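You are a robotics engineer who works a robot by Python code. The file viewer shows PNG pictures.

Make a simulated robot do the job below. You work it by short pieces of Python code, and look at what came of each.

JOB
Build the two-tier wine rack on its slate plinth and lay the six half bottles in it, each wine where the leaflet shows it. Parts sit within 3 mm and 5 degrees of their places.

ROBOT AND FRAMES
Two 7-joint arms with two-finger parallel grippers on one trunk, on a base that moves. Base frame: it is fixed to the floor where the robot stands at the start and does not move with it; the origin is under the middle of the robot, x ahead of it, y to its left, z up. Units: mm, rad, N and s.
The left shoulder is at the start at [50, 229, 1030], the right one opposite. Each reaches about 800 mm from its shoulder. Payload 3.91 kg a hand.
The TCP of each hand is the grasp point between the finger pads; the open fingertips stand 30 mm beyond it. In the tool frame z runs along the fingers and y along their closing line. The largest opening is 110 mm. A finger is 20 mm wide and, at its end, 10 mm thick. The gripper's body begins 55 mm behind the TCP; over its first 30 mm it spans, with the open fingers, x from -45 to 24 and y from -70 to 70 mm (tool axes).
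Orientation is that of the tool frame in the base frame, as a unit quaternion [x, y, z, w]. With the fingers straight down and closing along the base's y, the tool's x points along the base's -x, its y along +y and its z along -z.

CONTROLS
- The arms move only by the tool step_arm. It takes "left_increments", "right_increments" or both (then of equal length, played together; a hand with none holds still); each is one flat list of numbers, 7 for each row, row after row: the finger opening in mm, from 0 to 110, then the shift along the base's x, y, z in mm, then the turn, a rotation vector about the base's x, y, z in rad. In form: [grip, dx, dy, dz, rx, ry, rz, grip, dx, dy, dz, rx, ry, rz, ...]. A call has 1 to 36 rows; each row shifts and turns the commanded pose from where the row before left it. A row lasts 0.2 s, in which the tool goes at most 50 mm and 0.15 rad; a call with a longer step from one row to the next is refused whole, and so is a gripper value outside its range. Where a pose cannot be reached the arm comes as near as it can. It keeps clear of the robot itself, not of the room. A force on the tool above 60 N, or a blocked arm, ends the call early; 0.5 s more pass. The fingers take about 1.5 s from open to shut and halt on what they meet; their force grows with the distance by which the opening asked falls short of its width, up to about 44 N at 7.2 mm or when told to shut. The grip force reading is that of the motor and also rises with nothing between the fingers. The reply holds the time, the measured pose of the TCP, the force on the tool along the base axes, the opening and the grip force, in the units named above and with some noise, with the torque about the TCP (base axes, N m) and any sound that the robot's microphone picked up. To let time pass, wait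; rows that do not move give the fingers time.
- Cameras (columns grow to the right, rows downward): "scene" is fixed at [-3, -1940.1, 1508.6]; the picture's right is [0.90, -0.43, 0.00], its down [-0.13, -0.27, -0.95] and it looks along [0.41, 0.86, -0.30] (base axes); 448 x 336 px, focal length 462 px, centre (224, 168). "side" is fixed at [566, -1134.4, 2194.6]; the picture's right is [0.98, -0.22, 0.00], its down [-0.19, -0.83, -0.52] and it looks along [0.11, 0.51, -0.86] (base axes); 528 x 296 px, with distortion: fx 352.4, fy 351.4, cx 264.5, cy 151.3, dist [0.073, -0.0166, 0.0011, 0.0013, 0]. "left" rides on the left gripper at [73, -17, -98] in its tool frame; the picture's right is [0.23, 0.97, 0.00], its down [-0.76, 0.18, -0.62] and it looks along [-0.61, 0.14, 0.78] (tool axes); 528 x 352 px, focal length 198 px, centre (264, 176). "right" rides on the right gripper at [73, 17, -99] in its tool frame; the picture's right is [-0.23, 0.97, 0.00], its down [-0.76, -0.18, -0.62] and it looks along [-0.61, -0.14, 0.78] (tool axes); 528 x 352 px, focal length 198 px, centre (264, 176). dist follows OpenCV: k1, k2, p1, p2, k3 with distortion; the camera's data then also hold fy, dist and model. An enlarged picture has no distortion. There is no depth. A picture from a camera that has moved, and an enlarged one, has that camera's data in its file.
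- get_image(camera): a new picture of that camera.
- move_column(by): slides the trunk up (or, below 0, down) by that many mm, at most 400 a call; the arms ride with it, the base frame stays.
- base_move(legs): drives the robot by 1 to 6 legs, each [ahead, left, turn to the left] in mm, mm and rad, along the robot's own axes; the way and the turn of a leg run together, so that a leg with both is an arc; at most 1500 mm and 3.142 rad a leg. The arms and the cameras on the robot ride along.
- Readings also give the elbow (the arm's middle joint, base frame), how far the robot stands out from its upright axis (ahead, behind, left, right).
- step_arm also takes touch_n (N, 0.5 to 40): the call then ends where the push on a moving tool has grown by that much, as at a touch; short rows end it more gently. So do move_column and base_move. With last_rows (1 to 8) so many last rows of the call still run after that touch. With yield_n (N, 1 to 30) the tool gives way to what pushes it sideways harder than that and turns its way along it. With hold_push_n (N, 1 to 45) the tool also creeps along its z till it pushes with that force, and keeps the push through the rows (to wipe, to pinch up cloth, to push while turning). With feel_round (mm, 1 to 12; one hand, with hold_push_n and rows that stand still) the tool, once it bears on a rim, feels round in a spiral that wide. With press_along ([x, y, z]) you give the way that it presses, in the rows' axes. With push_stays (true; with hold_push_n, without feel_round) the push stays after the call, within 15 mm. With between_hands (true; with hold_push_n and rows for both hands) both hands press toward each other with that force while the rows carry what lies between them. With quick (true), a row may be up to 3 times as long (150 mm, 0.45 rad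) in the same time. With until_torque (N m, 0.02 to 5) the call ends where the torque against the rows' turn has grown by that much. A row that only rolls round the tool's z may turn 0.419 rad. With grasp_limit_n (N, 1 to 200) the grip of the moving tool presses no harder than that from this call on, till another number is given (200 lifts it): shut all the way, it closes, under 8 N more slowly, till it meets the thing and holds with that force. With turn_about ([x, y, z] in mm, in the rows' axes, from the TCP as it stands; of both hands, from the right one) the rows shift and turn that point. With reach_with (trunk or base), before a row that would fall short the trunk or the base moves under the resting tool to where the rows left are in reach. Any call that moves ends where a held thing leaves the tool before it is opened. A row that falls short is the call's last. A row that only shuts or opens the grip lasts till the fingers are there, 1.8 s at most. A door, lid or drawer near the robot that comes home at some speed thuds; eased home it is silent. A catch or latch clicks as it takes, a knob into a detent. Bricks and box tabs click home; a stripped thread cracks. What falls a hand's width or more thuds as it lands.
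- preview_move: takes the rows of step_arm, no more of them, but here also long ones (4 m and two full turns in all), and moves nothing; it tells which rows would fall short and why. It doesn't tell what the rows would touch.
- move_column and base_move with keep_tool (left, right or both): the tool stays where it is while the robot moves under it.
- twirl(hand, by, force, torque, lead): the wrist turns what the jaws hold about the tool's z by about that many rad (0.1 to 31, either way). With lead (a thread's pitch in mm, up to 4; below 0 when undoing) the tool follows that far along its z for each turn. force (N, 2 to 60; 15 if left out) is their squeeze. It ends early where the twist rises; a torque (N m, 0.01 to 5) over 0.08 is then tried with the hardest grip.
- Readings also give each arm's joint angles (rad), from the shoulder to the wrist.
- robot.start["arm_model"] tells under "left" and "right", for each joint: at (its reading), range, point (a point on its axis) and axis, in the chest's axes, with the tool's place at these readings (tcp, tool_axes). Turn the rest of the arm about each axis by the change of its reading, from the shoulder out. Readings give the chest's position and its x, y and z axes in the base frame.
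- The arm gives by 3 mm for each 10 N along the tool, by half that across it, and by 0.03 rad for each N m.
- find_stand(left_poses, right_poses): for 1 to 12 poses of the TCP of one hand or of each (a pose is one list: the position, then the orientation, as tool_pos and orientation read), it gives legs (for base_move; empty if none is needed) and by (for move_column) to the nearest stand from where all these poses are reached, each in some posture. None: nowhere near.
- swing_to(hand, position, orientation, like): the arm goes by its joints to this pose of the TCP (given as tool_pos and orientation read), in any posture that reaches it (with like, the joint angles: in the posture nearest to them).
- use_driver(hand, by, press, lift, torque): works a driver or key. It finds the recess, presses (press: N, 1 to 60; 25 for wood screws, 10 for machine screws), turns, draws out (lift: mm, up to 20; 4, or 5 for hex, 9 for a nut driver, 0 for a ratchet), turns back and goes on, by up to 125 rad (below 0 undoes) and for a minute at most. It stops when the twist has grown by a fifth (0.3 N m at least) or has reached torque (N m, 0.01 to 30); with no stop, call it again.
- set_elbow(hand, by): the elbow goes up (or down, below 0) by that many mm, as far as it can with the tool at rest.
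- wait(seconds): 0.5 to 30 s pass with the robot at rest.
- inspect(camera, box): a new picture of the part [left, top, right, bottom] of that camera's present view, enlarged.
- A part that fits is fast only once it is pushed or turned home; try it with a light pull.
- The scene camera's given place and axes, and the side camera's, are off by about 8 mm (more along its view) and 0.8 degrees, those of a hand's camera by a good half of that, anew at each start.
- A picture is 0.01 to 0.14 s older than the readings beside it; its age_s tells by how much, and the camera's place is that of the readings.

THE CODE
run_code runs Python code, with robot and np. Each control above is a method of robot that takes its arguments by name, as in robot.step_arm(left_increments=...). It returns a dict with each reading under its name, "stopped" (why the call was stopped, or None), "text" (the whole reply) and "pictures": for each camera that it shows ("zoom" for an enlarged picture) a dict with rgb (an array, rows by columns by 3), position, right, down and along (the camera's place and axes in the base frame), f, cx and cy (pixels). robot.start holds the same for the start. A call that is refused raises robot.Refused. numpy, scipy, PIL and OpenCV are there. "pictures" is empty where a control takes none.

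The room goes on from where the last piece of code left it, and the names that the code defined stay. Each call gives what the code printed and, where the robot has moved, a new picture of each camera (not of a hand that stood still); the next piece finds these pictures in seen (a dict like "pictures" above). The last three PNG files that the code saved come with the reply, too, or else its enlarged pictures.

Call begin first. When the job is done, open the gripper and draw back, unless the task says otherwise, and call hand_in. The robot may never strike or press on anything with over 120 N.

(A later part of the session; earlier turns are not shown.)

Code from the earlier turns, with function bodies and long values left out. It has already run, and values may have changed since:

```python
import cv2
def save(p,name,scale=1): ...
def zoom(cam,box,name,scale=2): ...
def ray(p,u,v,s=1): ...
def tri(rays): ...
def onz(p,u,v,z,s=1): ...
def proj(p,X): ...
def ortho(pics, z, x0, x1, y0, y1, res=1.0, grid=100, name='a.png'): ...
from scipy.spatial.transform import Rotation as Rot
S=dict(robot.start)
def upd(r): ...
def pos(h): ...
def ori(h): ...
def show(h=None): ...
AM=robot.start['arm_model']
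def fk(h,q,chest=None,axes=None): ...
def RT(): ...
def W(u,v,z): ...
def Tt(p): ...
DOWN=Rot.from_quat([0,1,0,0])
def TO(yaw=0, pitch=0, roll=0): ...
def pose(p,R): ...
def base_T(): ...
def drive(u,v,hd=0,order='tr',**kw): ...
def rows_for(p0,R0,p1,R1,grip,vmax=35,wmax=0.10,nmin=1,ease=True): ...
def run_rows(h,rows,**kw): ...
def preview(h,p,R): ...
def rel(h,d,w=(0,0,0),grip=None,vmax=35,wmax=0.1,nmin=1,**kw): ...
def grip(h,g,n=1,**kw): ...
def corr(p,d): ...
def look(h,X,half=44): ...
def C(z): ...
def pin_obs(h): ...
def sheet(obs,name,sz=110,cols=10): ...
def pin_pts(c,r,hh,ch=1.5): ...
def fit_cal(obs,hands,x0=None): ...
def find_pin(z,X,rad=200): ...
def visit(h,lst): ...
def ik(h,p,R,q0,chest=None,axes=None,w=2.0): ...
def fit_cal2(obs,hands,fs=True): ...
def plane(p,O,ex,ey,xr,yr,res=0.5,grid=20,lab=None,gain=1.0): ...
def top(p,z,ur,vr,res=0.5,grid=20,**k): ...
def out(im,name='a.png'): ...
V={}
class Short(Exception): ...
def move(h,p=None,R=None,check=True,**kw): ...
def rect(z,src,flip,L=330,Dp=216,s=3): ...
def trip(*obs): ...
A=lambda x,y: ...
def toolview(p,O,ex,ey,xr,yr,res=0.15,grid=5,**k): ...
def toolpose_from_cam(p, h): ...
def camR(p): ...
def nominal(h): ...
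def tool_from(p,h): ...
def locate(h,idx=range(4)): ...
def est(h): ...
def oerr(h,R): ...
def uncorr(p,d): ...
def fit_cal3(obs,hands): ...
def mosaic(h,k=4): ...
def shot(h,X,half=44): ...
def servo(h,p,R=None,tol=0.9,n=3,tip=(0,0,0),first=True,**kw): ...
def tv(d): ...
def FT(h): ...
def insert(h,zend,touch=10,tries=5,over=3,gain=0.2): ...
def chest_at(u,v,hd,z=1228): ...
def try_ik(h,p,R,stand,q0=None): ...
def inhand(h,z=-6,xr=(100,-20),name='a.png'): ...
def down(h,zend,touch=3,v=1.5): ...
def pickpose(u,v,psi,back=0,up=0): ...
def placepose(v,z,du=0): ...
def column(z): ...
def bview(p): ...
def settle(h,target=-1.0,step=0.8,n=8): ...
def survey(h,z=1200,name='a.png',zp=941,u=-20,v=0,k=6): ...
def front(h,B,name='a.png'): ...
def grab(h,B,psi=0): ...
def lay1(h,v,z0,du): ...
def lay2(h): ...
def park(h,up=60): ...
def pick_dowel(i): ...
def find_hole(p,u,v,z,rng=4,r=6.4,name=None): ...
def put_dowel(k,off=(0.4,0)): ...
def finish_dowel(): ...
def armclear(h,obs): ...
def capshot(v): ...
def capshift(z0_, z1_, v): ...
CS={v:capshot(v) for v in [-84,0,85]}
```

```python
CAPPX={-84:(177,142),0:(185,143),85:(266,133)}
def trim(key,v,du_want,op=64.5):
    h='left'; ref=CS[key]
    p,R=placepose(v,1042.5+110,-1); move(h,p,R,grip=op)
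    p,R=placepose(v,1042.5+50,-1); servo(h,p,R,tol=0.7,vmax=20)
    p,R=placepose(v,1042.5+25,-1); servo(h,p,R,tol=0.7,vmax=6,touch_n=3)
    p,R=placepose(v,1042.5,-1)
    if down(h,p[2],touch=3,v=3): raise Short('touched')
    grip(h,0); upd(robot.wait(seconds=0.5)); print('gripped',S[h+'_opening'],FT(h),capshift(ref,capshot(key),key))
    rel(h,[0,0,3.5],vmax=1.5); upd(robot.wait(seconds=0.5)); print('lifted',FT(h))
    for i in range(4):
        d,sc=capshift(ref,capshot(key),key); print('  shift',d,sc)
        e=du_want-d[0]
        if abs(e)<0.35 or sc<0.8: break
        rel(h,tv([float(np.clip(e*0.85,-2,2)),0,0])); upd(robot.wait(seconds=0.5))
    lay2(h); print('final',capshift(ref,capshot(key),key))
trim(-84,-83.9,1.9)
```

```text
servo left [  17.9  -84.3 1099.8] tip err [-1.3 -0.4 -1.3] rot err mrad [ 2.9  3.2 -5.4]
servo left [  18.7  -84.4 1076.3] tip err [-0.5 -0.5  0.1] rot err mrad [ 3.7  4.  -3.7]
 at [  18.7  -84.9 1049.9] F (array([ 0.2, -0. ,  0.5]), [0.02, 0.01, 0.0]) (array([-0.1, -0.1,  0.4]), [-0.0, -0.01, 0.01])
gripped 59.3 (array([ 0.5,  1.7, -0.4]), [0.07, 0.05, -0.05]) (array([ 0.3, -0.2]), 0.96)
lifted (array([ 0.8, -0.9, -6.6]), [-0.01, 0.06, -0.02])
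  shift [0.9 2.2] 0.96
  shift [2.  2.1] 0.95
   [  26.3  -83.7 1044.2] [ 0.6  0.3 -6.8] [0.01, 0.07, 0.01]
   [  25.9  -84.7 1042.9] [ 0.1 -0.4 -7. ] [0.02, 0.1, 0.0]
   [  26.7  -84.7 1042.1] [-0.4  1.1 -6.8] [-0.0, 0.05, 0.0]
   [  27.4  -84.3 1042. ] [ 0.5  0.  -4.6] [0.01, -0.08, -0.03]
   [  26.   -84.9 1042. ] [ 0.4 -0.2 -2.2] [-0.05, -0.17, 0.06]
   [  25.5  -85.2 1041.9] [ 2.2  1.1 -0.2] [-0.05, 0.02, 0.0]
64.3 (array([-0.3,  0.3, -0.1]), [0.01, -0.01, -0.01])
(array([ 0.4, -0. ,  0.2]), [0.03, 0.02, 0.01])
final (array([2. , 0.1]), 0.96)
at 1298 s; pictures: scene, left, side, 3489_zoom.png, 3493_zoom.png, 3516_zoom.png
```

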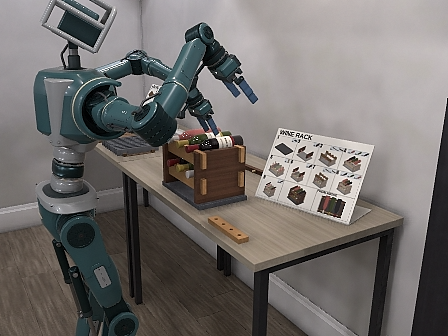

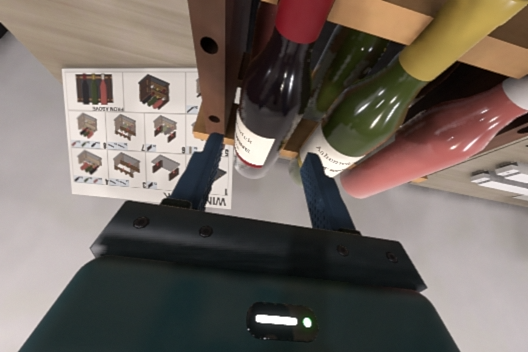

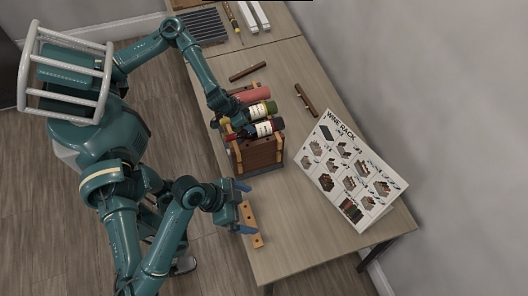

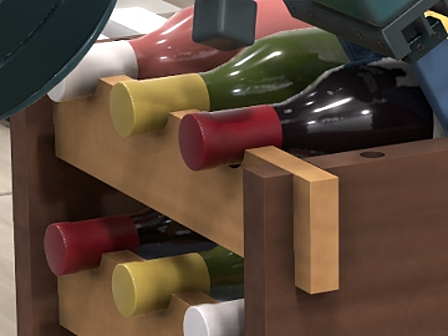

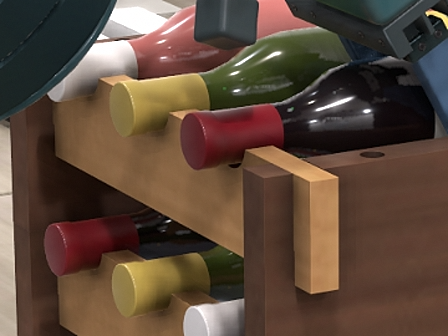

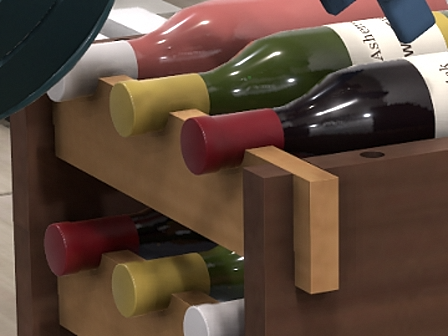

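```python
trim(0,0.6,-1.4,op=68)
trim(85,85.3,-1.4)
V['t']=survey('left',1260,u=-42,v=15,zp=1041)
```

```text
servo left [  19.5   -0.1 1100.9] tip err [ 0.3 -0.7 -0.2] rot err mrad [ 0.2  3.1 -2.9]
servo left [  19.7   -0.1 1077.9] tip err [ 0.5 -0.7  1.7] rot err mrad [ 2.1  3.  -3.4]
 at [  17.3   -0.3 1050.3] F (array([-0.7,  0.1, -0.5]), [0.0, 0.01, 0.05]) (array([-0.2,  0.7, -0.3]), [-0.01, 0.01, -0.01])
gripped 59.8 (array([1.3, 2.4, 0.7]), [0.06, -0.17, 0.01]) (array([-0. , -0.4]), 0.95)
lifted (array([-0.4, -0.5, -7.7]), [0.02, 0.15, -0.03])
  shift [0.5 0.8] 0.94
  shift [-0.2  1.3] 0.93
  shift [-1.3  0.1] 0.89
   [  21.5    0.1 1042.6] [-0.4 -0.8 -6. ] [0.02, 0.11, 0.01]
   [  22.1    1.4 1041.9] [ 0.4 -1.2 -6.5] [-0.01, 0.1, 0.02]
   [  21.3    0.5 1041.7] [ 1.   0.1 -6.4] [0.04, 0.06, -0.01]
   [  22.6    0.3 1041.9] [-0.6  0.5 -4.8] [-0.02, -0.06, -0.01]
   [  22.6    0.3 1041.9] [ 0.5  0.  -3.1] [0.02, 0.25, 0.0]
   [  22.7    0.3 1041.9] [ 0.9 -0.1 -0.6] [0.0, -0.16, 0.1]
64.2 (array([-0.4,  0.1,  0. ]), [-0.01, -0.04, 0.01])
(array([-0.7,  0.9,  0.2]), [-0.02, -0.02, -0.03])
final (array([-1.6,  0.1]), 0.97)
servo left [  19.2   84.9 1101.6] tip err [ 0.  -0.4  0.5] rot err mrad [-3.9 -4.4 -0.9]
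servo left [  19.5   85.3 1075.7] tip err [ 0.3  0.  -0.5] rot err mrad [ 1.8  2.  -1.6]
 at [  18.2   85.8 1051.6] F (array([ 0.1, -0. , -0.3]), [0.02, 0.01, 0.01]) (array([ 0.4, -1. , -0.4]), [0.0, 0.01, 0.04])
gripped 59.7 (array([-0. ,  0.7, -0.3]), [-0.03, 0.0, 0.0]) (array([-0. , -0.1]), 0.99)
lifted (array([ 0.6, -0.2, -6.5]), [-0.04, 0.1, 0.0])
  shift [0.5 1.1] 0.99
  shift [-0.1  1.8] 0.99
  shift [-1.7  1.5] 0.99
   [  21.    86.2 1044.3] [ 0.3 -0.1 -5.7] [0.0, 0.09, -0.03]
   [  21.7   87.  1043.5] [ 1.3 -1.1 -5.8] [-0.0, 0.06, -0.08]
   [  19.    86.8 1043.2] [ 0.2 -0.4 -1.9] [-0.0, -0.02, 0.0]
   [  19.    86.8 1043.3] [-0.1  0.3 -1.7] [-0.0, -0.04, 0.0]
   [  19.1   86.4 1043.2] [-0.6  1.   0.4] [0.01, -0.14, 0.08]
64.7 (array([ 0.1,  1. , -0.1]), [0.01, 0.01, 0.0])
(array([ 0.1, -0.6,  0.1]), [0.02, -0.0, -0.03])
final (array([-3.1,  0. ]), 0.99)
  off by [-2.2 -0.8 -2.8] 0.57 deg
cam [-117.6   -4.3 1368.2]
at 1356 s; pictures: scene, left, side, a.png
```

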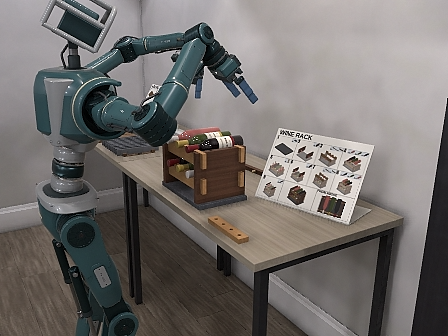

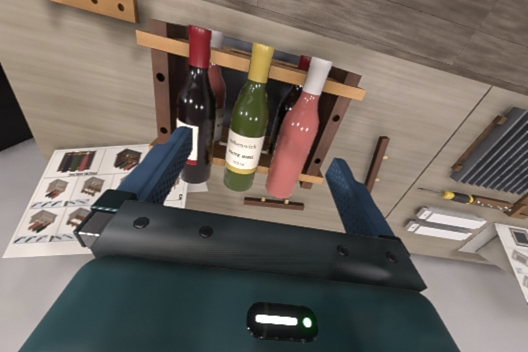

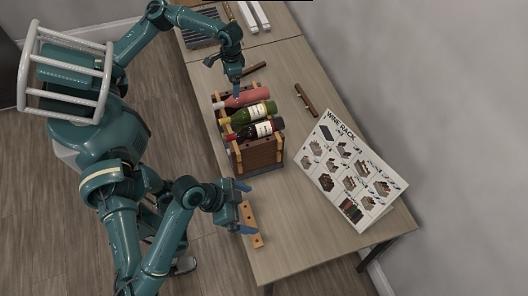

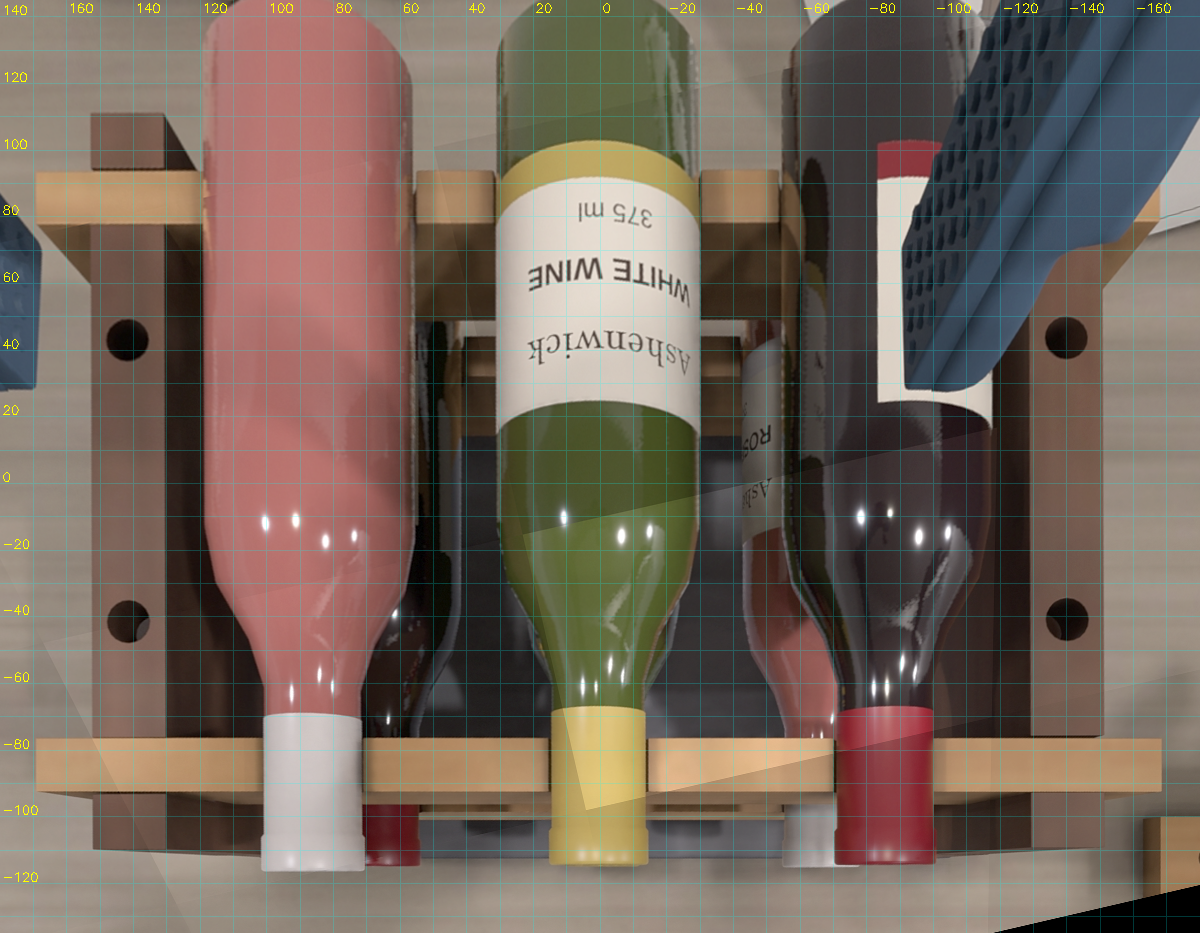

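```python
trim(85,85.3,-1.4)
```

```text
servo left [  18.6   85.6 1101.1] tip err [-0.6  0.3 -0. ] rot err mrad [ 0.5 -2.6  1.2]
servo left [  20.4   85.5 1075.8] tip err [ 1.2  0.2 -0.4] rot err mrad [ 1.4 -2.4 -0.3]
 at [  20.2   85.1 1051.6] F (array([ 0.3,  0.8, -0.4]), [-0.02, -0.01, 0.01]) (array([-0.4, -0.2,  0.5]), [-0.02, 0.03, 0.03])
gripped 59.8 (array([2.7, 1.7, 0.4]), [0.02, -0.07, 0.03]) (array([-3.1,  0. ]), 0.99)
lifted (array([ 0.4,  0.3, -5.9]), [0.05, 0.07, 0.07])
  shift [-3.   0.7] 0.99
  shift [-1.6  1.3] 0.99
   [  26.9   84.6 1043.6] [ 0.4  1.6 -6. ] [-0.01, 0.02, 0.04]
   [  27.6   84.5 1042.6] [-0.1  1.9 -6.5] [0.01, -0.02, 0.12]
   [  27.6   84.4 1042.6] [-0.4  2.7 -6.2] [0.0, 0.04, 0.14]
   [  27.7   84.5 1042.5] [-0.6  2.  -3.7] [0.01, 0.08, 0.05]
   [  27.7   84.5 1042.4] [-0.7  3.8 -0.9] [-0.02, 0.09, 0.04]
64.7 (array([ 0.7, -0.3, -0.1]), [-0.01, 0.01, 0.02])
(array([0.8, 0.6, 0.2]), [-0.01, 0.02, 0.0])
final (array([-1.8, -0. ]), 0.99)
at 1384 s; pictures: scene, left, side, 3713_zoom.png, 3717_zoom.png, 3737_zoom.png
```

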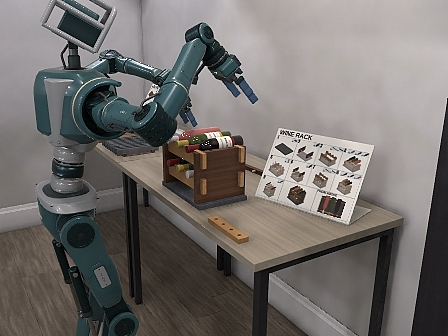

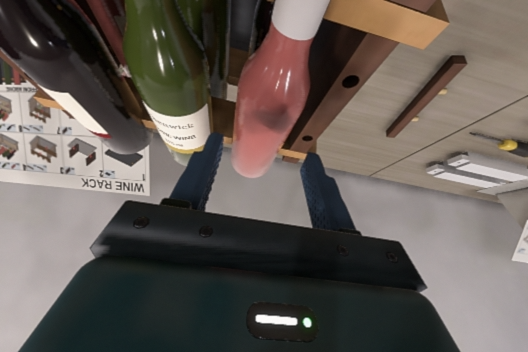

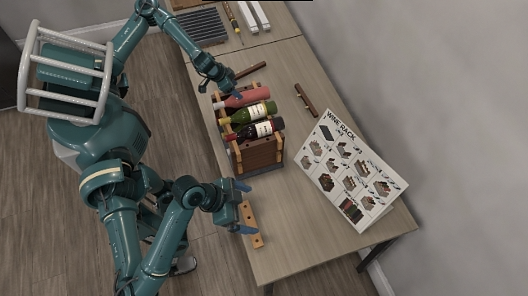

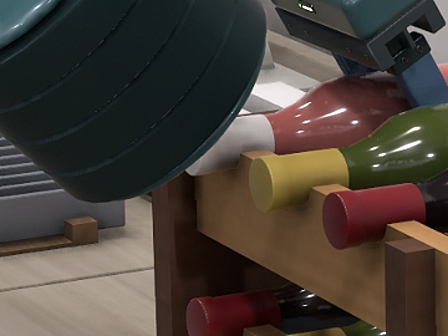

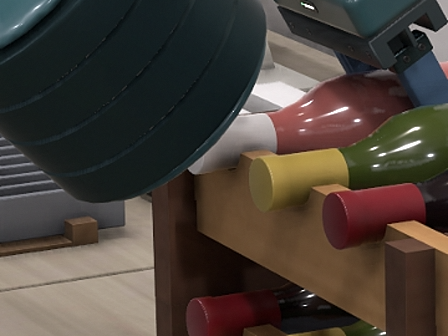

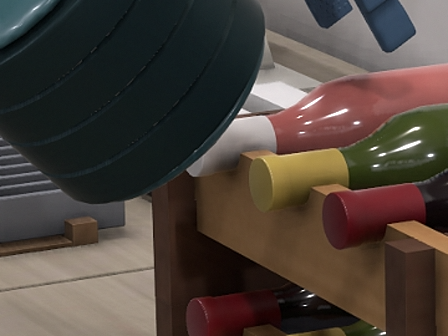

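```python
print(base_T()); show('left'); show('right')
```

```text
(np.float64(-527.6027129998706), np.float64(-67.40071782274849), np.float64(-0.3873538925509242))
left p [ 660.7 -183.7 1125.3] x [-0.86, -0.103, -0.499] z [0.496, 0.056, -0.866] F [0.5, 1.3, 0.0] M [0.02, 0.02, -0.02] open 64.7 gf 0.0 
   q [1.934, 0.716, -1.908, 1.958, -1.864, 1.216, -1.819] elb [403.8, 57.2, 1342.3]
t 1384.3 base [174.8, -395.6, 0.108] chest [171.3, -394.0, 1259.4] out [533.0, 295.0, 485.0, 599.0] stopped None
right p [ 595.9 -776.  1318.7] x [-0.767, 0.043, -0.64] z [0.639, -0.035, -0.769] F [-0.7, -0.8, 0.5] M [-0.01, -0.03, 0.0] open 110.0 gf 0.0 
   q [2.047, 1.564, -1.267, 2.08, -1.621, 1.707, -2.501] elb [299.8, -921.2, 1271.2]
t 1384.3 base [174.8, -395.6, 0.108] chest [171.3, -394.0, 1259.4] out [533.0, 295.0, 485.0, 599.0] stopped None
at 1384 s; pictures: none, as the robot has not moved
```

```python
p=robot.get_image(camera='side')['pictures']['side']; save(p,'a.png',2)
p=robot.get_image(camera='scene')['pictures']['scene']; save(p,'b.png',2)
p=robot.get_image(camera='left')['pictures']['left']; save(p,'c.png',2)
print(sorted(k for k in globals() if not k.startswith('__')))
```

```text
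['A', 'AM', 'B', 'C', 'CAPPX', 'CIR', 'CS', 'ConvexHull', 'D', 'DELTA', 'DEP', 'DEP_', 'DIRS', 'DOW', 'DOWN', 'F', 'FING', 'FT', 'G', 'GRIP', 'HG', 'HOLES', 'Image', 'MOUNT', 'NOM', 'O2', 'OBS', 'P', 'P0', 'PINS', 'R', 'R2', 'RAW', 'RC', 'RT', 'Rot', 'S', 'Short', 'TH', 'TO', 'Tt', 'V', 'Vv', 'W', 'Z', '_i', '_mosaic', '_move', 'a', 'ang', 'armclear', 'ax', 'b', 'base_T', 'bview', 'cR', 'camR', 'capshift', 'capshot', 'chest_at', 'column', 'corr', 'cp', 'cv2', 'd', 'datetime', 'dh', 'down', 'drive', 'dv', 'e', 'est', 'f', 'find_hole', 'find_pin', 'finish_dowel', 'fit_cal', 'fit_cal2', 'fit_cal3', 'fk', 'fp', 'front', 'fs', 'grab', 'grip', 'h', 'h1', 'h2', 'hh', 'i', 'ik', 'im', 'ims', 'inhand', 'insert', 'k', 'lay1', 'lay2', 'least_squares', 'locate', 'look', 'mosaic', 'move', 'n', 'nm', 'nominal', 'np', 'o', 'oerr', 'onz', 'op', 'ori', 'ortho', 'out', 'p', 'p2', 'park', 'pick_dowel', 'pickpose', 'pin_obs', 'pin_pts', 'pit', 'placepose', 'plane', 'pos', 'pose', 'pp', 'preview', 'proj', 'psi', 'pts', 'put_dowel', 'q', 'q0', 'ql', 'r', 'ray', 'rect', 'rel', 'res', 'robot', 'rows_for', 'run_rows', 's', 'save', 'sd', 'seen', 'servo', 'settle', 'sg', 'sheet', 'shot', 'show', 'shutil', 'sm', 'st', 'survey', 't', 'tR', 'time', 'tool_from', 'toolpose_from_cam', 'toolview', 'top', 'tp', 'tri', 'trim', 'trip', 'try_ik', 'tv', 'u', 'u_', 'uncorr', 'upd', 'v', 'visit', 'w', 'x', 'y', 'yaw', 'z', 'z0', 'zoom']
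at 1384 s; pictures: a.png, b.png, c.png
```

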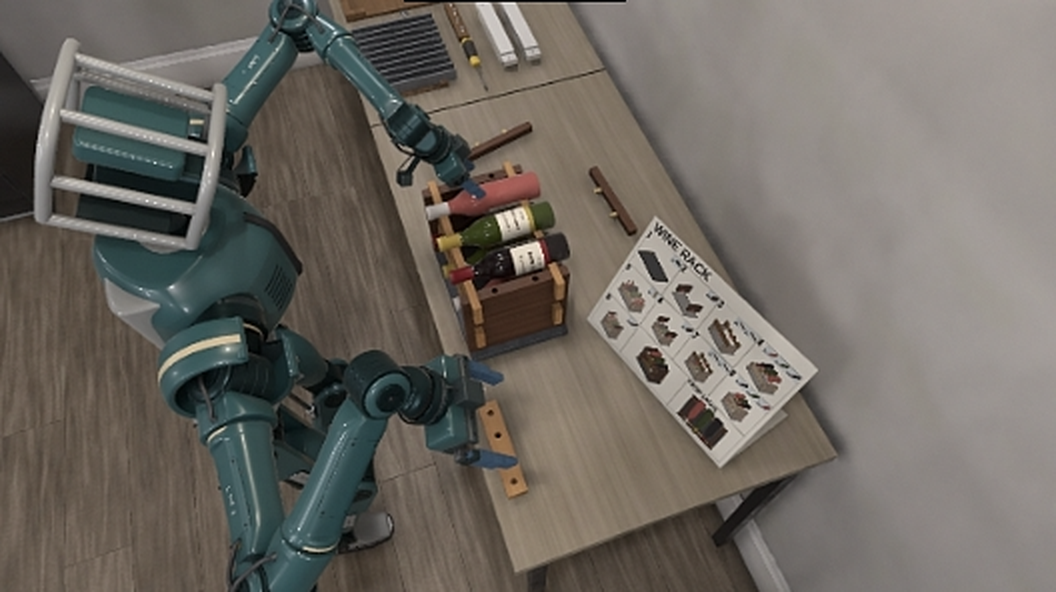

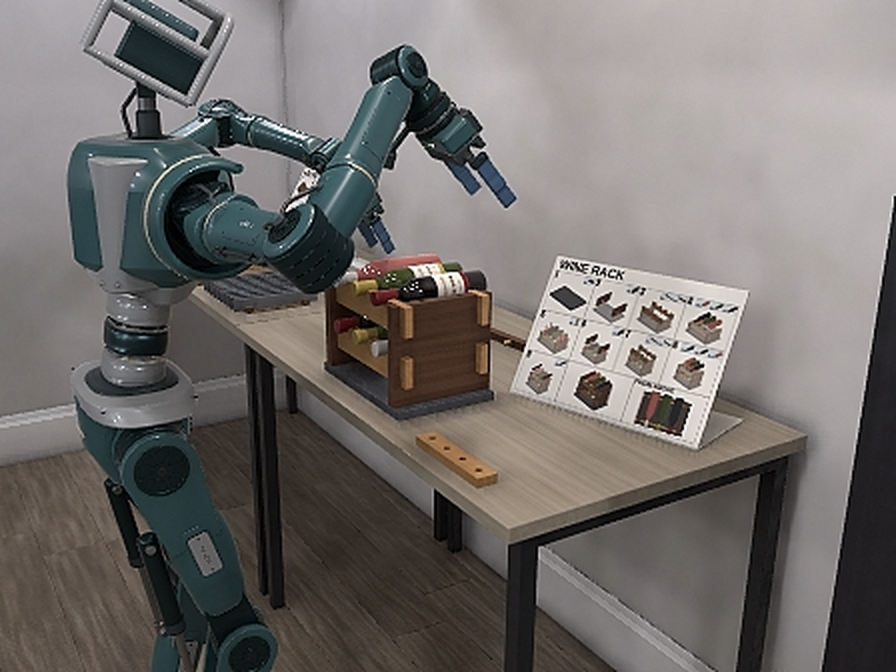

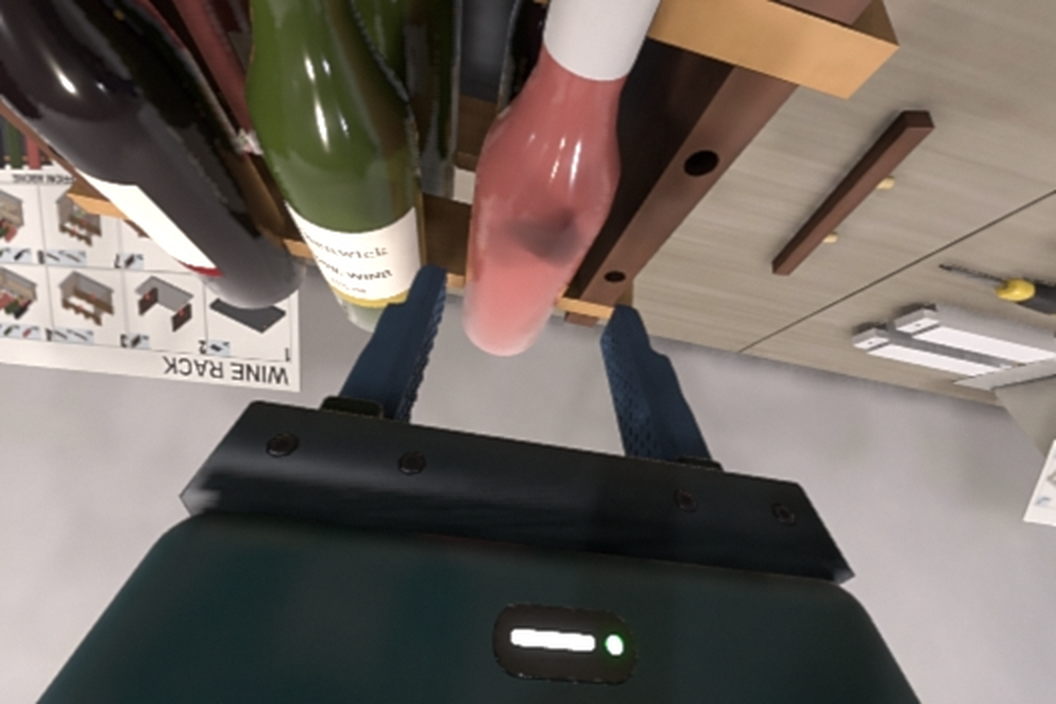

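```python
def HL(yaw):  # left tool horizontal, tool y down, pointing to -v when yaw=0
    return RT()*Rot.from_euler('z',yaw,degrees=True)*Rot.from_euler('x',-90,degrees=True)*DOWN
print(RT().inv().apply(HL(0).apply(np.eye(3))))
for st in [(-430,250,0,1230),(-400,250,0,1230)]:
    q=try_ik('left',W(135,425,851),TO(14.5),st)
    for yaw in [0,20,40]:
        print('yaw',yaw)
        try_ik('left',W(30,300,1050),HL(yaw),st,q)
        try_ik('right',W(30,280,1075),TO(yaw),st,[1.9,0.8,-1.8,1.8,-1.5,1.4,-2])
print(AM['left'] if isinstance(AM,dict) else AM)
```

```text
[[-1. -0.  0.]
 [-0.  0. -1.]
 [ 0. -1. -0.]]
(-430, 250, 0, 1230) err 0.1 q [1.36, 0.39, -1.86, 1.03, -1.56, 1.16, -2.22] sh [-380.  479. 1230.] el [ -93.7  578.4 1161.7] wr [ 134.9  425.  1041. ]
yaw 0
(-430, 250, 0, 1230) err 0.0 q [0.59, 0.63, -0.73, 1.63, -0.82, 0.96, -2.98] sh [-380.  479. 1230.] el [-222.8  650.6 1024.2] wr [  30.  490. 1050.]
(-430, 250, 0, 1230) err 0.0 q [1.78, 0.13, -1.74, 1.43, -1.34, 1.47, -1.87] sh [-380.   21. 1230.] el [ -76.3    0.  1292. ] wr [  30.  280. 1265.]
yaw 20
(-430, 250, 0, 1230) err 0.1 q [0.44, 0.71, -0.71, 1.89, -1.05, 0.5, -2.8] sh [-380.  479. 1230.] el [-263.1  671.2 1015.7] wr [ -34.9  478.5 1050. ]
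(-430, 250, 0, 1230) err 0.0 q [1.77, 0.13, -1.72, 1.43, -1.36, 1.48, -2.21] sh [-380.   21. 1230.] el [ -75.6   -0.5 1288.4] wr [  30.  280. 1265.]
yaw 40
(-430, 250, 0, 1230) err 0.1 q [0.19, 0.56, -0.54, 2.09, -2.16, 0.35, -1.93] sh [-380.  479. 1230.] el [-312.1  633.9  969.4] wr [ -92.1  445.6 1050. ]
(-430, 250, 0, 1230) err 0.0 q [1.76, 0.13, -1.71, 1.43, -1.37, 1.49, -2.56] sh [-380.   21. 1230.] el [ -75.1   -1.  1285.3] wr [  29.9  280.  1265. ]
(-400, 250, 0, 1230) err 0.0 q [1.39, 0.47, -1.91, 1.22, -1.59, 1.12, -2.11] sh [-350.  479. 1230.] el [ -70.5  601.4 1171.6] wr [ 135.  425. 1041.]
yaw 0
(-400, 250, 0, 1230) err 0.0 q [0.54, 0.7, -0.74, 1.76, -0.81, 0.89, -2.98] sh [-350.  479. 1230.] el [-211.2  667.7 1025.9] wr [  30.  490. 1050.]
(-400, 250, 0, 1230) err 0.0 q [1.8, 0.16, -1.74, 1.56, -1.34, 1.45, -1.77] sh [-350.   21. 1230.] el [ -48.2   -8.5 1297.7] wr [  30.  280. 1265.]
yaw 20
(-400, 250, 0, 1230) err 0.1 q [0.37, 0.76, -0.71, 2.0, -1.08, 0.44, -2.78] sh [-350.  479. 1230.] el [-251.8  684.3 1018.5] wr [ -35.   478.5 1050.1]
(-400, 250, 0, 1230) err 0.0 q [1.79, 0.16, -1.72, 1.56, -1.35, 1.46, -2.12] sh [-350.   21. 1230.] el [ -47.4   -9.1 1293.6] wr [  30.  280. 1265.]
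yaw 40
(-400, 250, 0, 1230) err 0.1 q [0.09, 0.57, -0.52, 2.19, -2.25, 0.36, -1.87] sh [-350.  479. 1230.] el [-307.8  637.3  966. ] wr [ -92.1  445.6 1050. ]
(-400, 250, 0, 1230) err 0.0 q [1.77, 0.16, -1.7, 1.56, -1.37, 1.47, -2.46] sh [-350.   21. 1230.] el [ -46.7   -9.7 1289.9] wr [  30.  280. 1265.]
{'at': [1.95896, 0.19268, -1.35385, 1.28491, -1.26484, 1.94273, -1.94883], 'range': [[-1.15192, 2.96706], [-0.40143, 2.56563], [-2.56563, 2.56563], [0.03491, 2.51327], [-2.86234, 2.86234], [-2.00713, 2.00713], [-3.00197, 3.00197]], 'point': [[50.0, 164.6, 0.0], [50.0, 229.0, 0.0], [134.5, 246.8, 34.6], [333.5, 269.2, 120.6], [383.4, 195.2, 161.1], [453.6, 18.6, 235.3], [453.6, 18.6, 180.3]], 'axis': [[0.0, -1.0, 0.0], [-0.3785, 0.0, 0.9256], [-0.9085, -0.1915, -0.3715], [0.4078, -0.2113, -0.8883], [-0.3442, 0.8655, -0.3638], [0.9293, 0.3694, -0.0003], [0.0001, 0.0006, 1.0]], 'slides': [False, False, False, False, False, False, False], 'tcp': [453.6, 18.5, 45.3], 'tool_axes': [[-1.0, -0.0003, 0.0001], [-0.0003, 1.0, -0.0006], [-0.0001, -0.0006, -1.0]]}
at 1384 s; pictures: none, as the robot has not moved
```

```python
move('left',W(-60,130,1230),TO(0,15),grip=64)
drive(-420,250,0)
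column(1230)
move('left',W(120,420,1020),TO(14.5,0)); upd(robot.wait(seconds=0.8))
p=mosaic('left',6); out(top(p,841,(0,270),(360,490),0.25,10,gain=1.3),'a.png'); show('left')
```

```text
base [-421.9  249.9   -0.2] None
chest 1230.1 None
  off by [ 1.5 -0.4  3.3] 0.28 deg
left p [ 765.2  163.3 1022.4] x [-0.935, -0.354, 0.0] z [0.0, -0.002, -1.0] F [-0.2, -0.4, -0.3] M [0.01, -0.02, -0.02] open 64.7 gf 0.2 
   q [1.731, 0.531, -1.89, 1.363, -1.382, 1.37, -2.098] elb [522.9, 333.5, 1269.8]
t 1393.0 base [243.5, -68.1, 0.112] chest [240.9, -69.1, 1229.8] out [594.0, 295.0, 441.0, 599.0] stopped None
at 1393 s; pictures: scene, right, left, side, a.png
```

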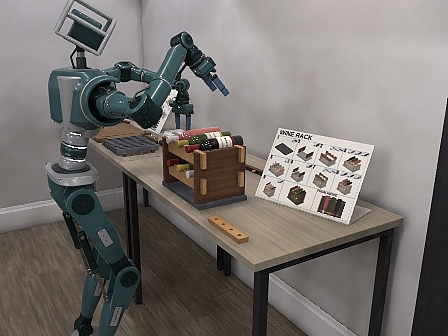

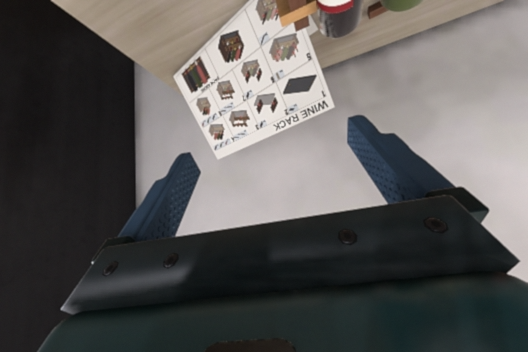

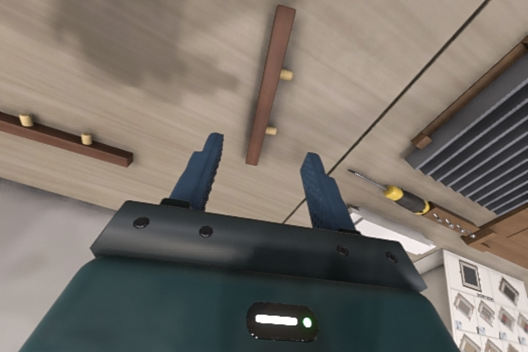

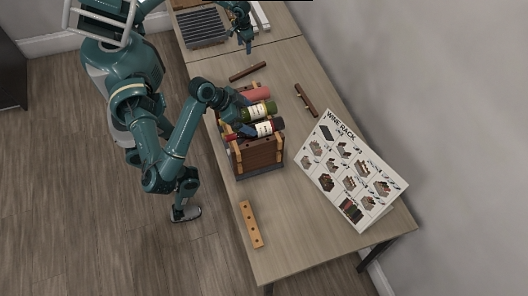

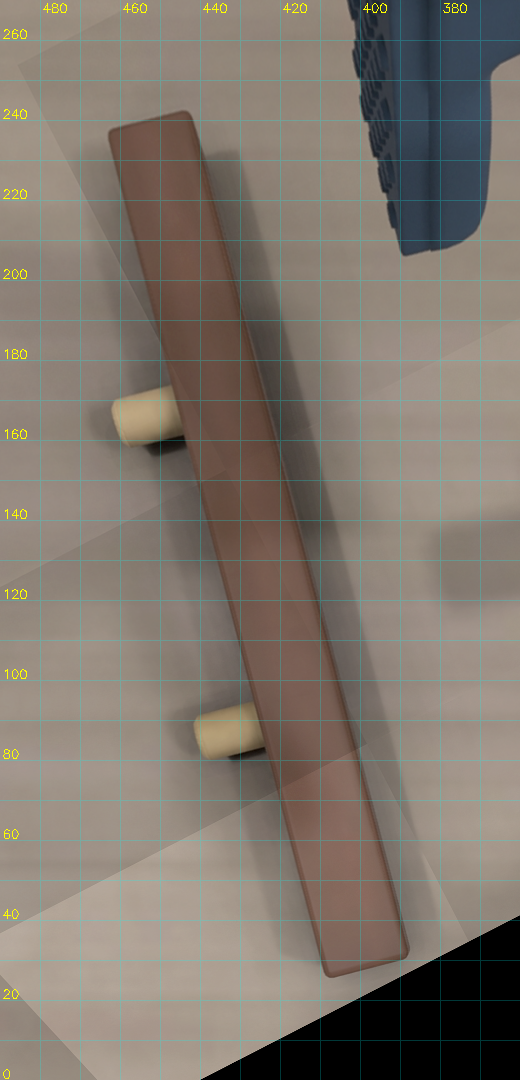

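```python
a=np.radians(14.6); g=np.array([134,425.5])-66*np.array([np.cos(a),np.sin(a)])
move('left',W(*g,920),TO(14.6),grip=50)
servo('left',W(*g,885),TO(14.6))
down('left',853,touch=3,v=4)
p=mosaic('left',4); save(robot.get_image(camera='left')['pictures']['left'],'b.png',2); show('left')
```

```text
servo left [ 71.1 409.9 884. ] tip err [ 1.  1. -1.] rot err mrad [ 0.1 -1.5 -4.6]
 at [ 70.3 410.6 852. ] F (array([-0.1, -0.1,  0.2]), [-0.03, 0.02, -0.02]) (array([-0.3,  1. ,  0.4]), [0.01, 0.02, 0.01])
left p [713.3 148.2 853.2] x [-0.934, -0.358, -0.002] z [0.002, 0.0, -1.0] F [-0.4, 1.0, 0.4] M [0.01, 0.02, 0.01] open 49.8 gf 0.0 
   q [1.473, 0.51, -2.044, 1.438, -1.593, 1.042, -1.932] elb [524.6, 329.2, 1192.3]
t 1401.2 base [243.5, -68.1, 0.112] chest [240.9, -69.1, 1229.8] out [541.0, 295.0, 438.0, 599.0] stopped None
at 1401 s; pictures: scene, left, side, b.png
```

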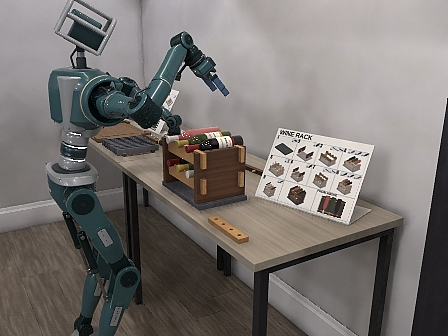

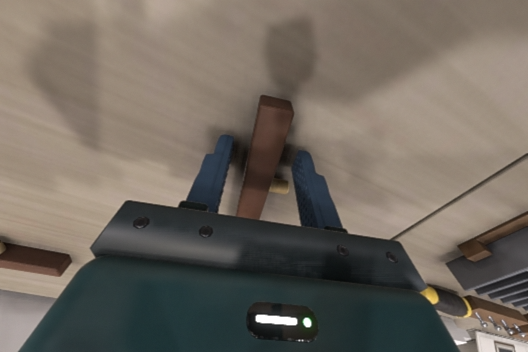

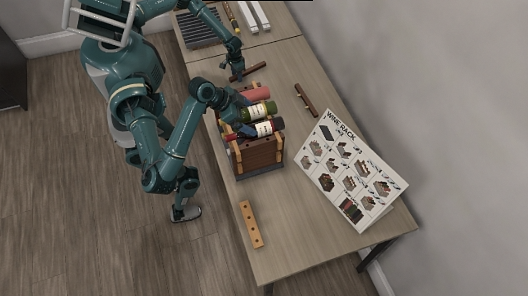

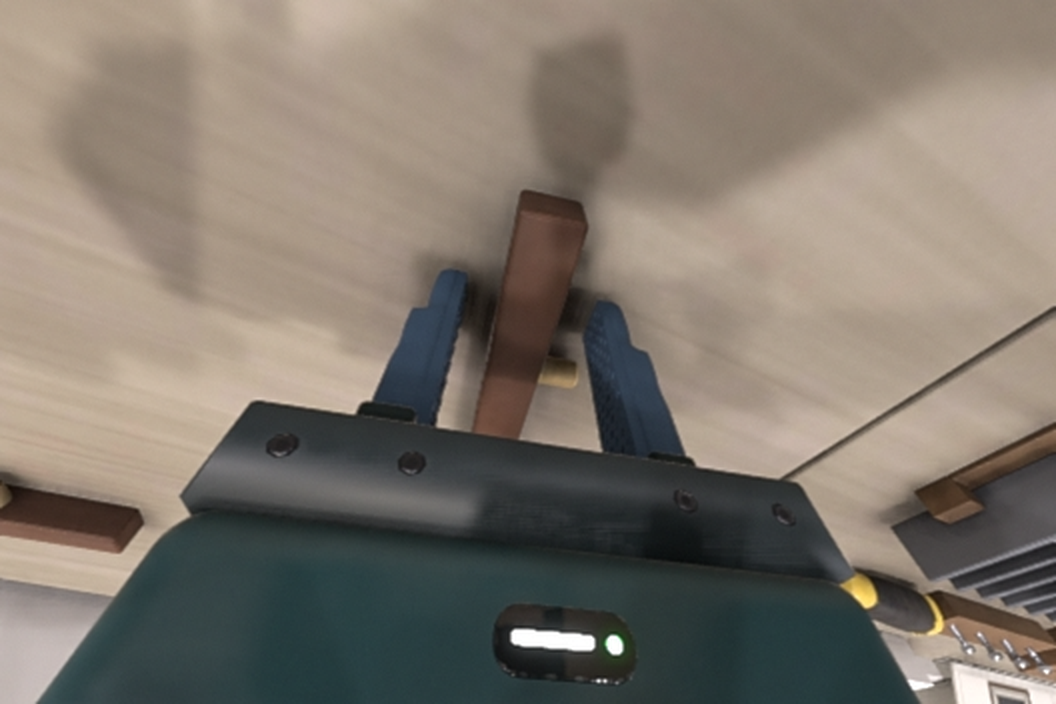

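```python
grip('left',26); grip('left',0,n=2,grasp_limit_n=200); upd(robot.wait(seconds=0.6)); show('left')
rel('left',[0,0,15],vmax=5); upd(robot.wait(seconds=0.6)); print(FT('left'))
rel('left',[0,0,150],vmax=25); upd(robot.wait(seconds=0.6)); show('left')
p=mosaic('left',4); out(toolview(p,[0,0,10],[1,0,0],[0,1,0],(60,-120),(-40,40),res=0.2,gain=1.4),'a.png')
for yaw in [0,15,30]:
  for P_ in [(-20,330,1080),(-20,330,1150)]:
    print(yaw,P_,preview('left',W(*P_),HL(yaw))[:400])
```

```text
left p [713.3 148.3 853.3] x [-0.934, -0.358, -0.002] z [0.002, 0.0, -1.0] F [-0.2, -0.1, -0.2] M [-0.03, 0.04, -0.03] open 20.9 gf 44.1 
   q [1.473, 0.51, -2.044, 1.438, -1.593, 1.042, -1.932] elb [524.6, 329.2, 1192.3]
t 1403.4 base [243.5, -68.1, 0.112] chest [240.9, -69.1, 1229.8] out [541.0, 295.0, 438.0, 599.0] stopped None
(array([ 0.6, -0.3, -1.1]), [-0.01, 0.04, 0.03])
left p [ 713.9  147.2 1018.5] x [-0.934, -0.358, 0.0] z [0.0, -0.002, -1.0] F [0.4, 0.4, -0.6] M [-0.02, 0.04, 0.03] open 20.9 gf 44.0 
   q [1.778, 0.614, -1.925, 1.625, -1.408, 1.33, -1.925] elb [507.6, 353.5, 1278.7]
t 1407.6 base [243.5, -68.1, 0.112] chest [240.7, -70.5, 1229.6] out [541.0, 295.0, 463.0, 599.0] stopped None
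0 (-20, 330, 1080) every row is in reach
0 (-20, 330, 1150) every row is in reach
15 (-20, 330, 1080) every row is in reach
15 (-20, 330, 1150) every row is in reach
30 (-20, 330, 1080) every row is in reach
30 (-20, 330, 1150) every row is in reach
at 1408 s; pictures: scene, left, side, a.png
```

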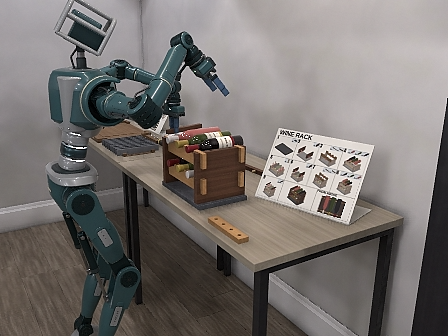

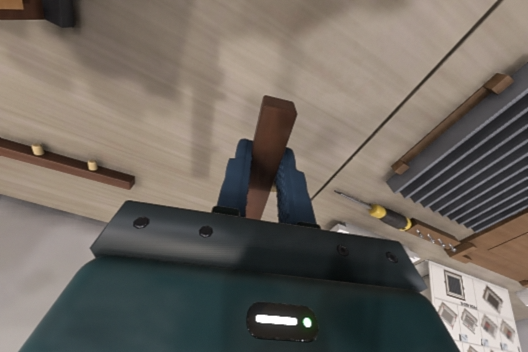

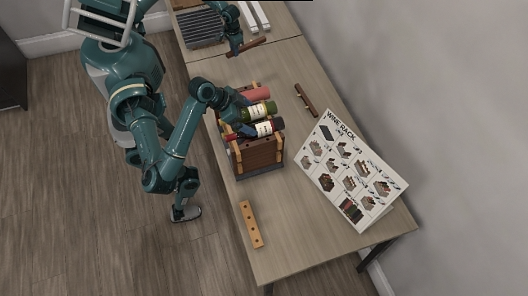

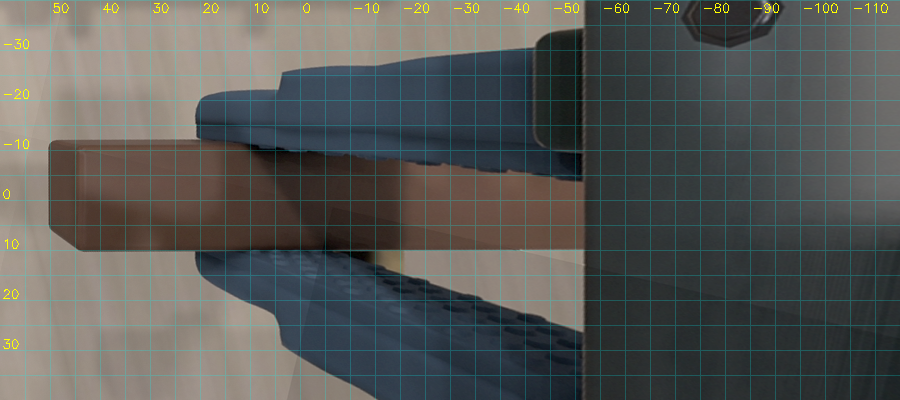

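```python
move('left',W(-10,330,1070),HL(0),vmax=30,wmax=0.08); servo('left',W(-10,330,1070),HL(0),first=False); show('left')
move('right',W(55,309,1260),TO(0,0),grip=60)
move('right',W(55,309,1190),TO(0,0),grip=60); upd(robot.wait(seconds=0.8)); show('right')
p=mosaic('right',5); out(top(p,1081,(-75,185),(260,360),0.22,10,gain=1.3),'a.png')
```

```text
servo left [ -10.6  330.3 1067.8] tip err [-0.6  0.3 -2.2] rot err mrad [1.2 0.  1.8]
left p [ 642.3   59.3 1068.5] x [-0.993, -0.117, 0.001] z [0.117, -0.993, -0.0] F [0.3, -0.2, -0.8] M [0.01, 0.06, 0.02] open 20.9 gf 43.4 
   q [0.483, 0.815, -0.677, 1.85, -0.745, 0.906, -2.978] elb [358.3, 390.2, 1040.7]
t 1415.7 base [243.5, -68.1, 0.112] chest [241.0, -70.6, 1230.5] out [458.0, 295.0, 521.0, 599.0] stopped None
  off by [-3.4  2.1  0.7] 0.19 deg
  off by [ 4.1 -2.7 -0.7] 0.19 deg
right p [ 714.7   42.2 1189.5] x [-0.994, -0.112, 0.002] z [-0.002, -0.0, -1.0] F [0.2, 0.8, 1.2] M [0.02, -0.02, 0.04] open 60.1 gf 0.0 
   q [1.904, -0.024, -1.571, 1.096, -1.267, 1.71, -2.002] elb [602.0, -232.5, 1328.7]
t 1421.5 base [243.5, -68.1, 0.112] chest [242.2, -70.1, 1229.6] out [528.0, 295.0, 521.0, 295.0] stopped None
Traceback (most recent call last):
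  File "code127", line 4, in <module>
    p=mosaic('right',5); out(top(p,1081,(-75,185),(260,360),0.22,10,gain=1.3),'a.png')
  File "code31", line 39, in mosaic
    p=_mosaic(h,k); p['tool']=tool_from(uncorr(p,DELTA[h]),h); return p
  File "code20", line 9, in mosaic
    big=np.zeros((nr*th*k,Wd*k,3),np.uint8); f=p['f']*k; cx=p['cx']*k; cy=p['cy']*k
                  ^^
UnboundLocalError: cannot access local variable 'nr' where it is not associated with a value
at 1421 s; pictures: scene, right, left, side
```

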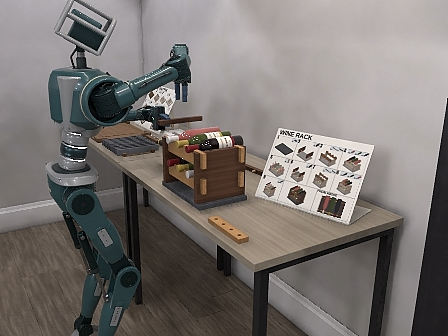

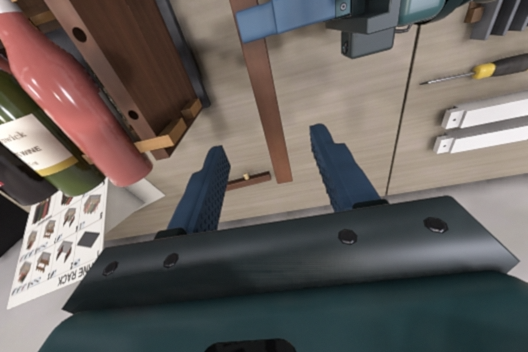

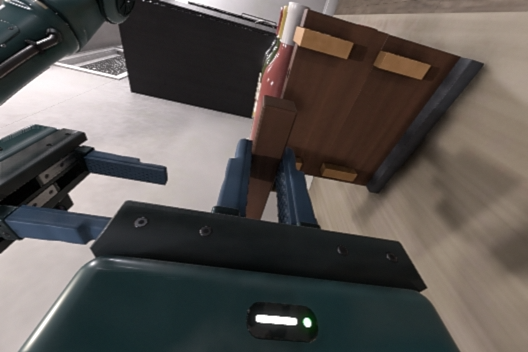

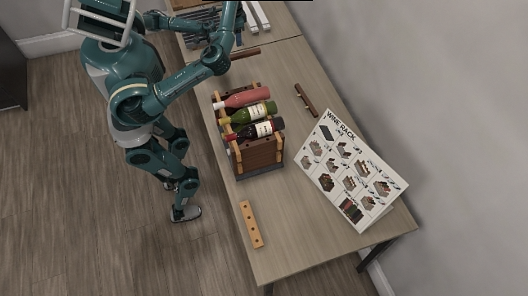

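```python
p=mosaic('right',4); out(top(p,1079,(-75,185),(260,360),0.22,10,gain=1.3),'a.png'); print(Tt(p['position']), Tt(p['tool'][0]), Tt(est('right')[0]))
tp,tR=est('left'); print('cap centre by left', Tt(tp+tR.apply([-65.3,0,21])))
```

```text
[ -11.2  320.2 1284.5] [  59.6  306.  1190.6] [  59.3  305.8 1190.1]
cap centre by left [  54.9  309.6 1067.6]
at 1421 s; pictures: a.png
```

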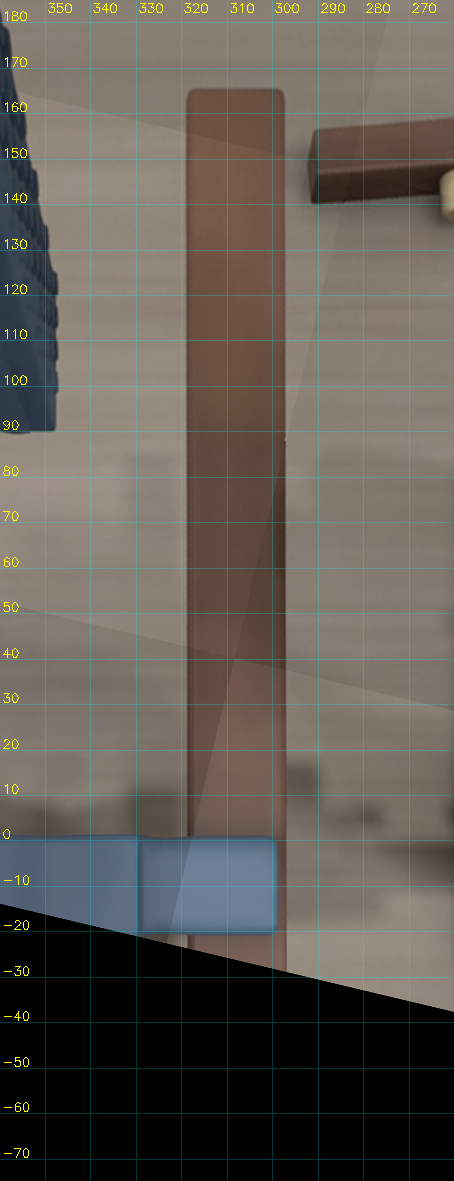

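```python
servo('right',W(55.4,308.2,1125),TO(0,0),grip=50)
down('right',1090,touch=3,v=4)
servo('right',W(55.4,308.2,1090),TO(0,0),first=False)
p=mosaic('right',4); out(toolview(p,[0,0,12],[1,0,0],[0,1,0],(90,-60),(-40,40),res=0.16,gain=1.4),'a.png'); show('right'); show('left')
```

```text
servo right [  55.2  308.  1125.3] tip err [-0.2 -0.2  0.3] rot err mrad [-0.5  0.9 -2.1]
 at [  55.8  308.7 1091.4] F (array([-0. ,  0.5,  0.2]), [0.03, -0.02, -0.02]) (array([-0.7, -0.1, -0.6]), [0.01, 0.04, 0.03])
servo right [  55.9  307.6 1089.7] tip err [ 0.5 -0.6 -0.3] rot err mrad [ 1.   0.7 -3.6]
right p [ 711.7   44.1 1089.7] x [-0.994, -0.112, -0.0] z [0.0, 0.0, -1.0] F [-0.9, 0.8, 0.7] M [-0.02, 0.0, 0.01] open 50.3 gf 0.1 
   q [1.747, 0.01, -1.662, 1.227, -1.374, 1.548, -1.937] elb [617.3, -240.5, 1285.3]
t 1431.3 base [243.5, -68.1, 0.112] chest [242.2, -70.1, 1229.6] out [526.0, 295.0, 521.0, 295.0] stopped None
left p [ 642.4   59.5 1068.3] x [-0.993, -0.117, -0.001] z [0.117, -0.993, 0.0] F [-0.3, 0.4, -0.9] M [0.0, 0.07, 0.0] open 20.9 gf 43.6 
   q [0.485, 0.815, -0.675, 1.85, -0.745, 0.906, -2.978] elb [356.5, 392.5, 1041.3]
t 1431.3 base [243.5, -68.1, 0.112] chest [242.2, -70.1, 1229.6] out [526.0, 295.0, 521.0, 295.0] stopped None
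at 1431 s; pictures: scene, right, side, a.png
```

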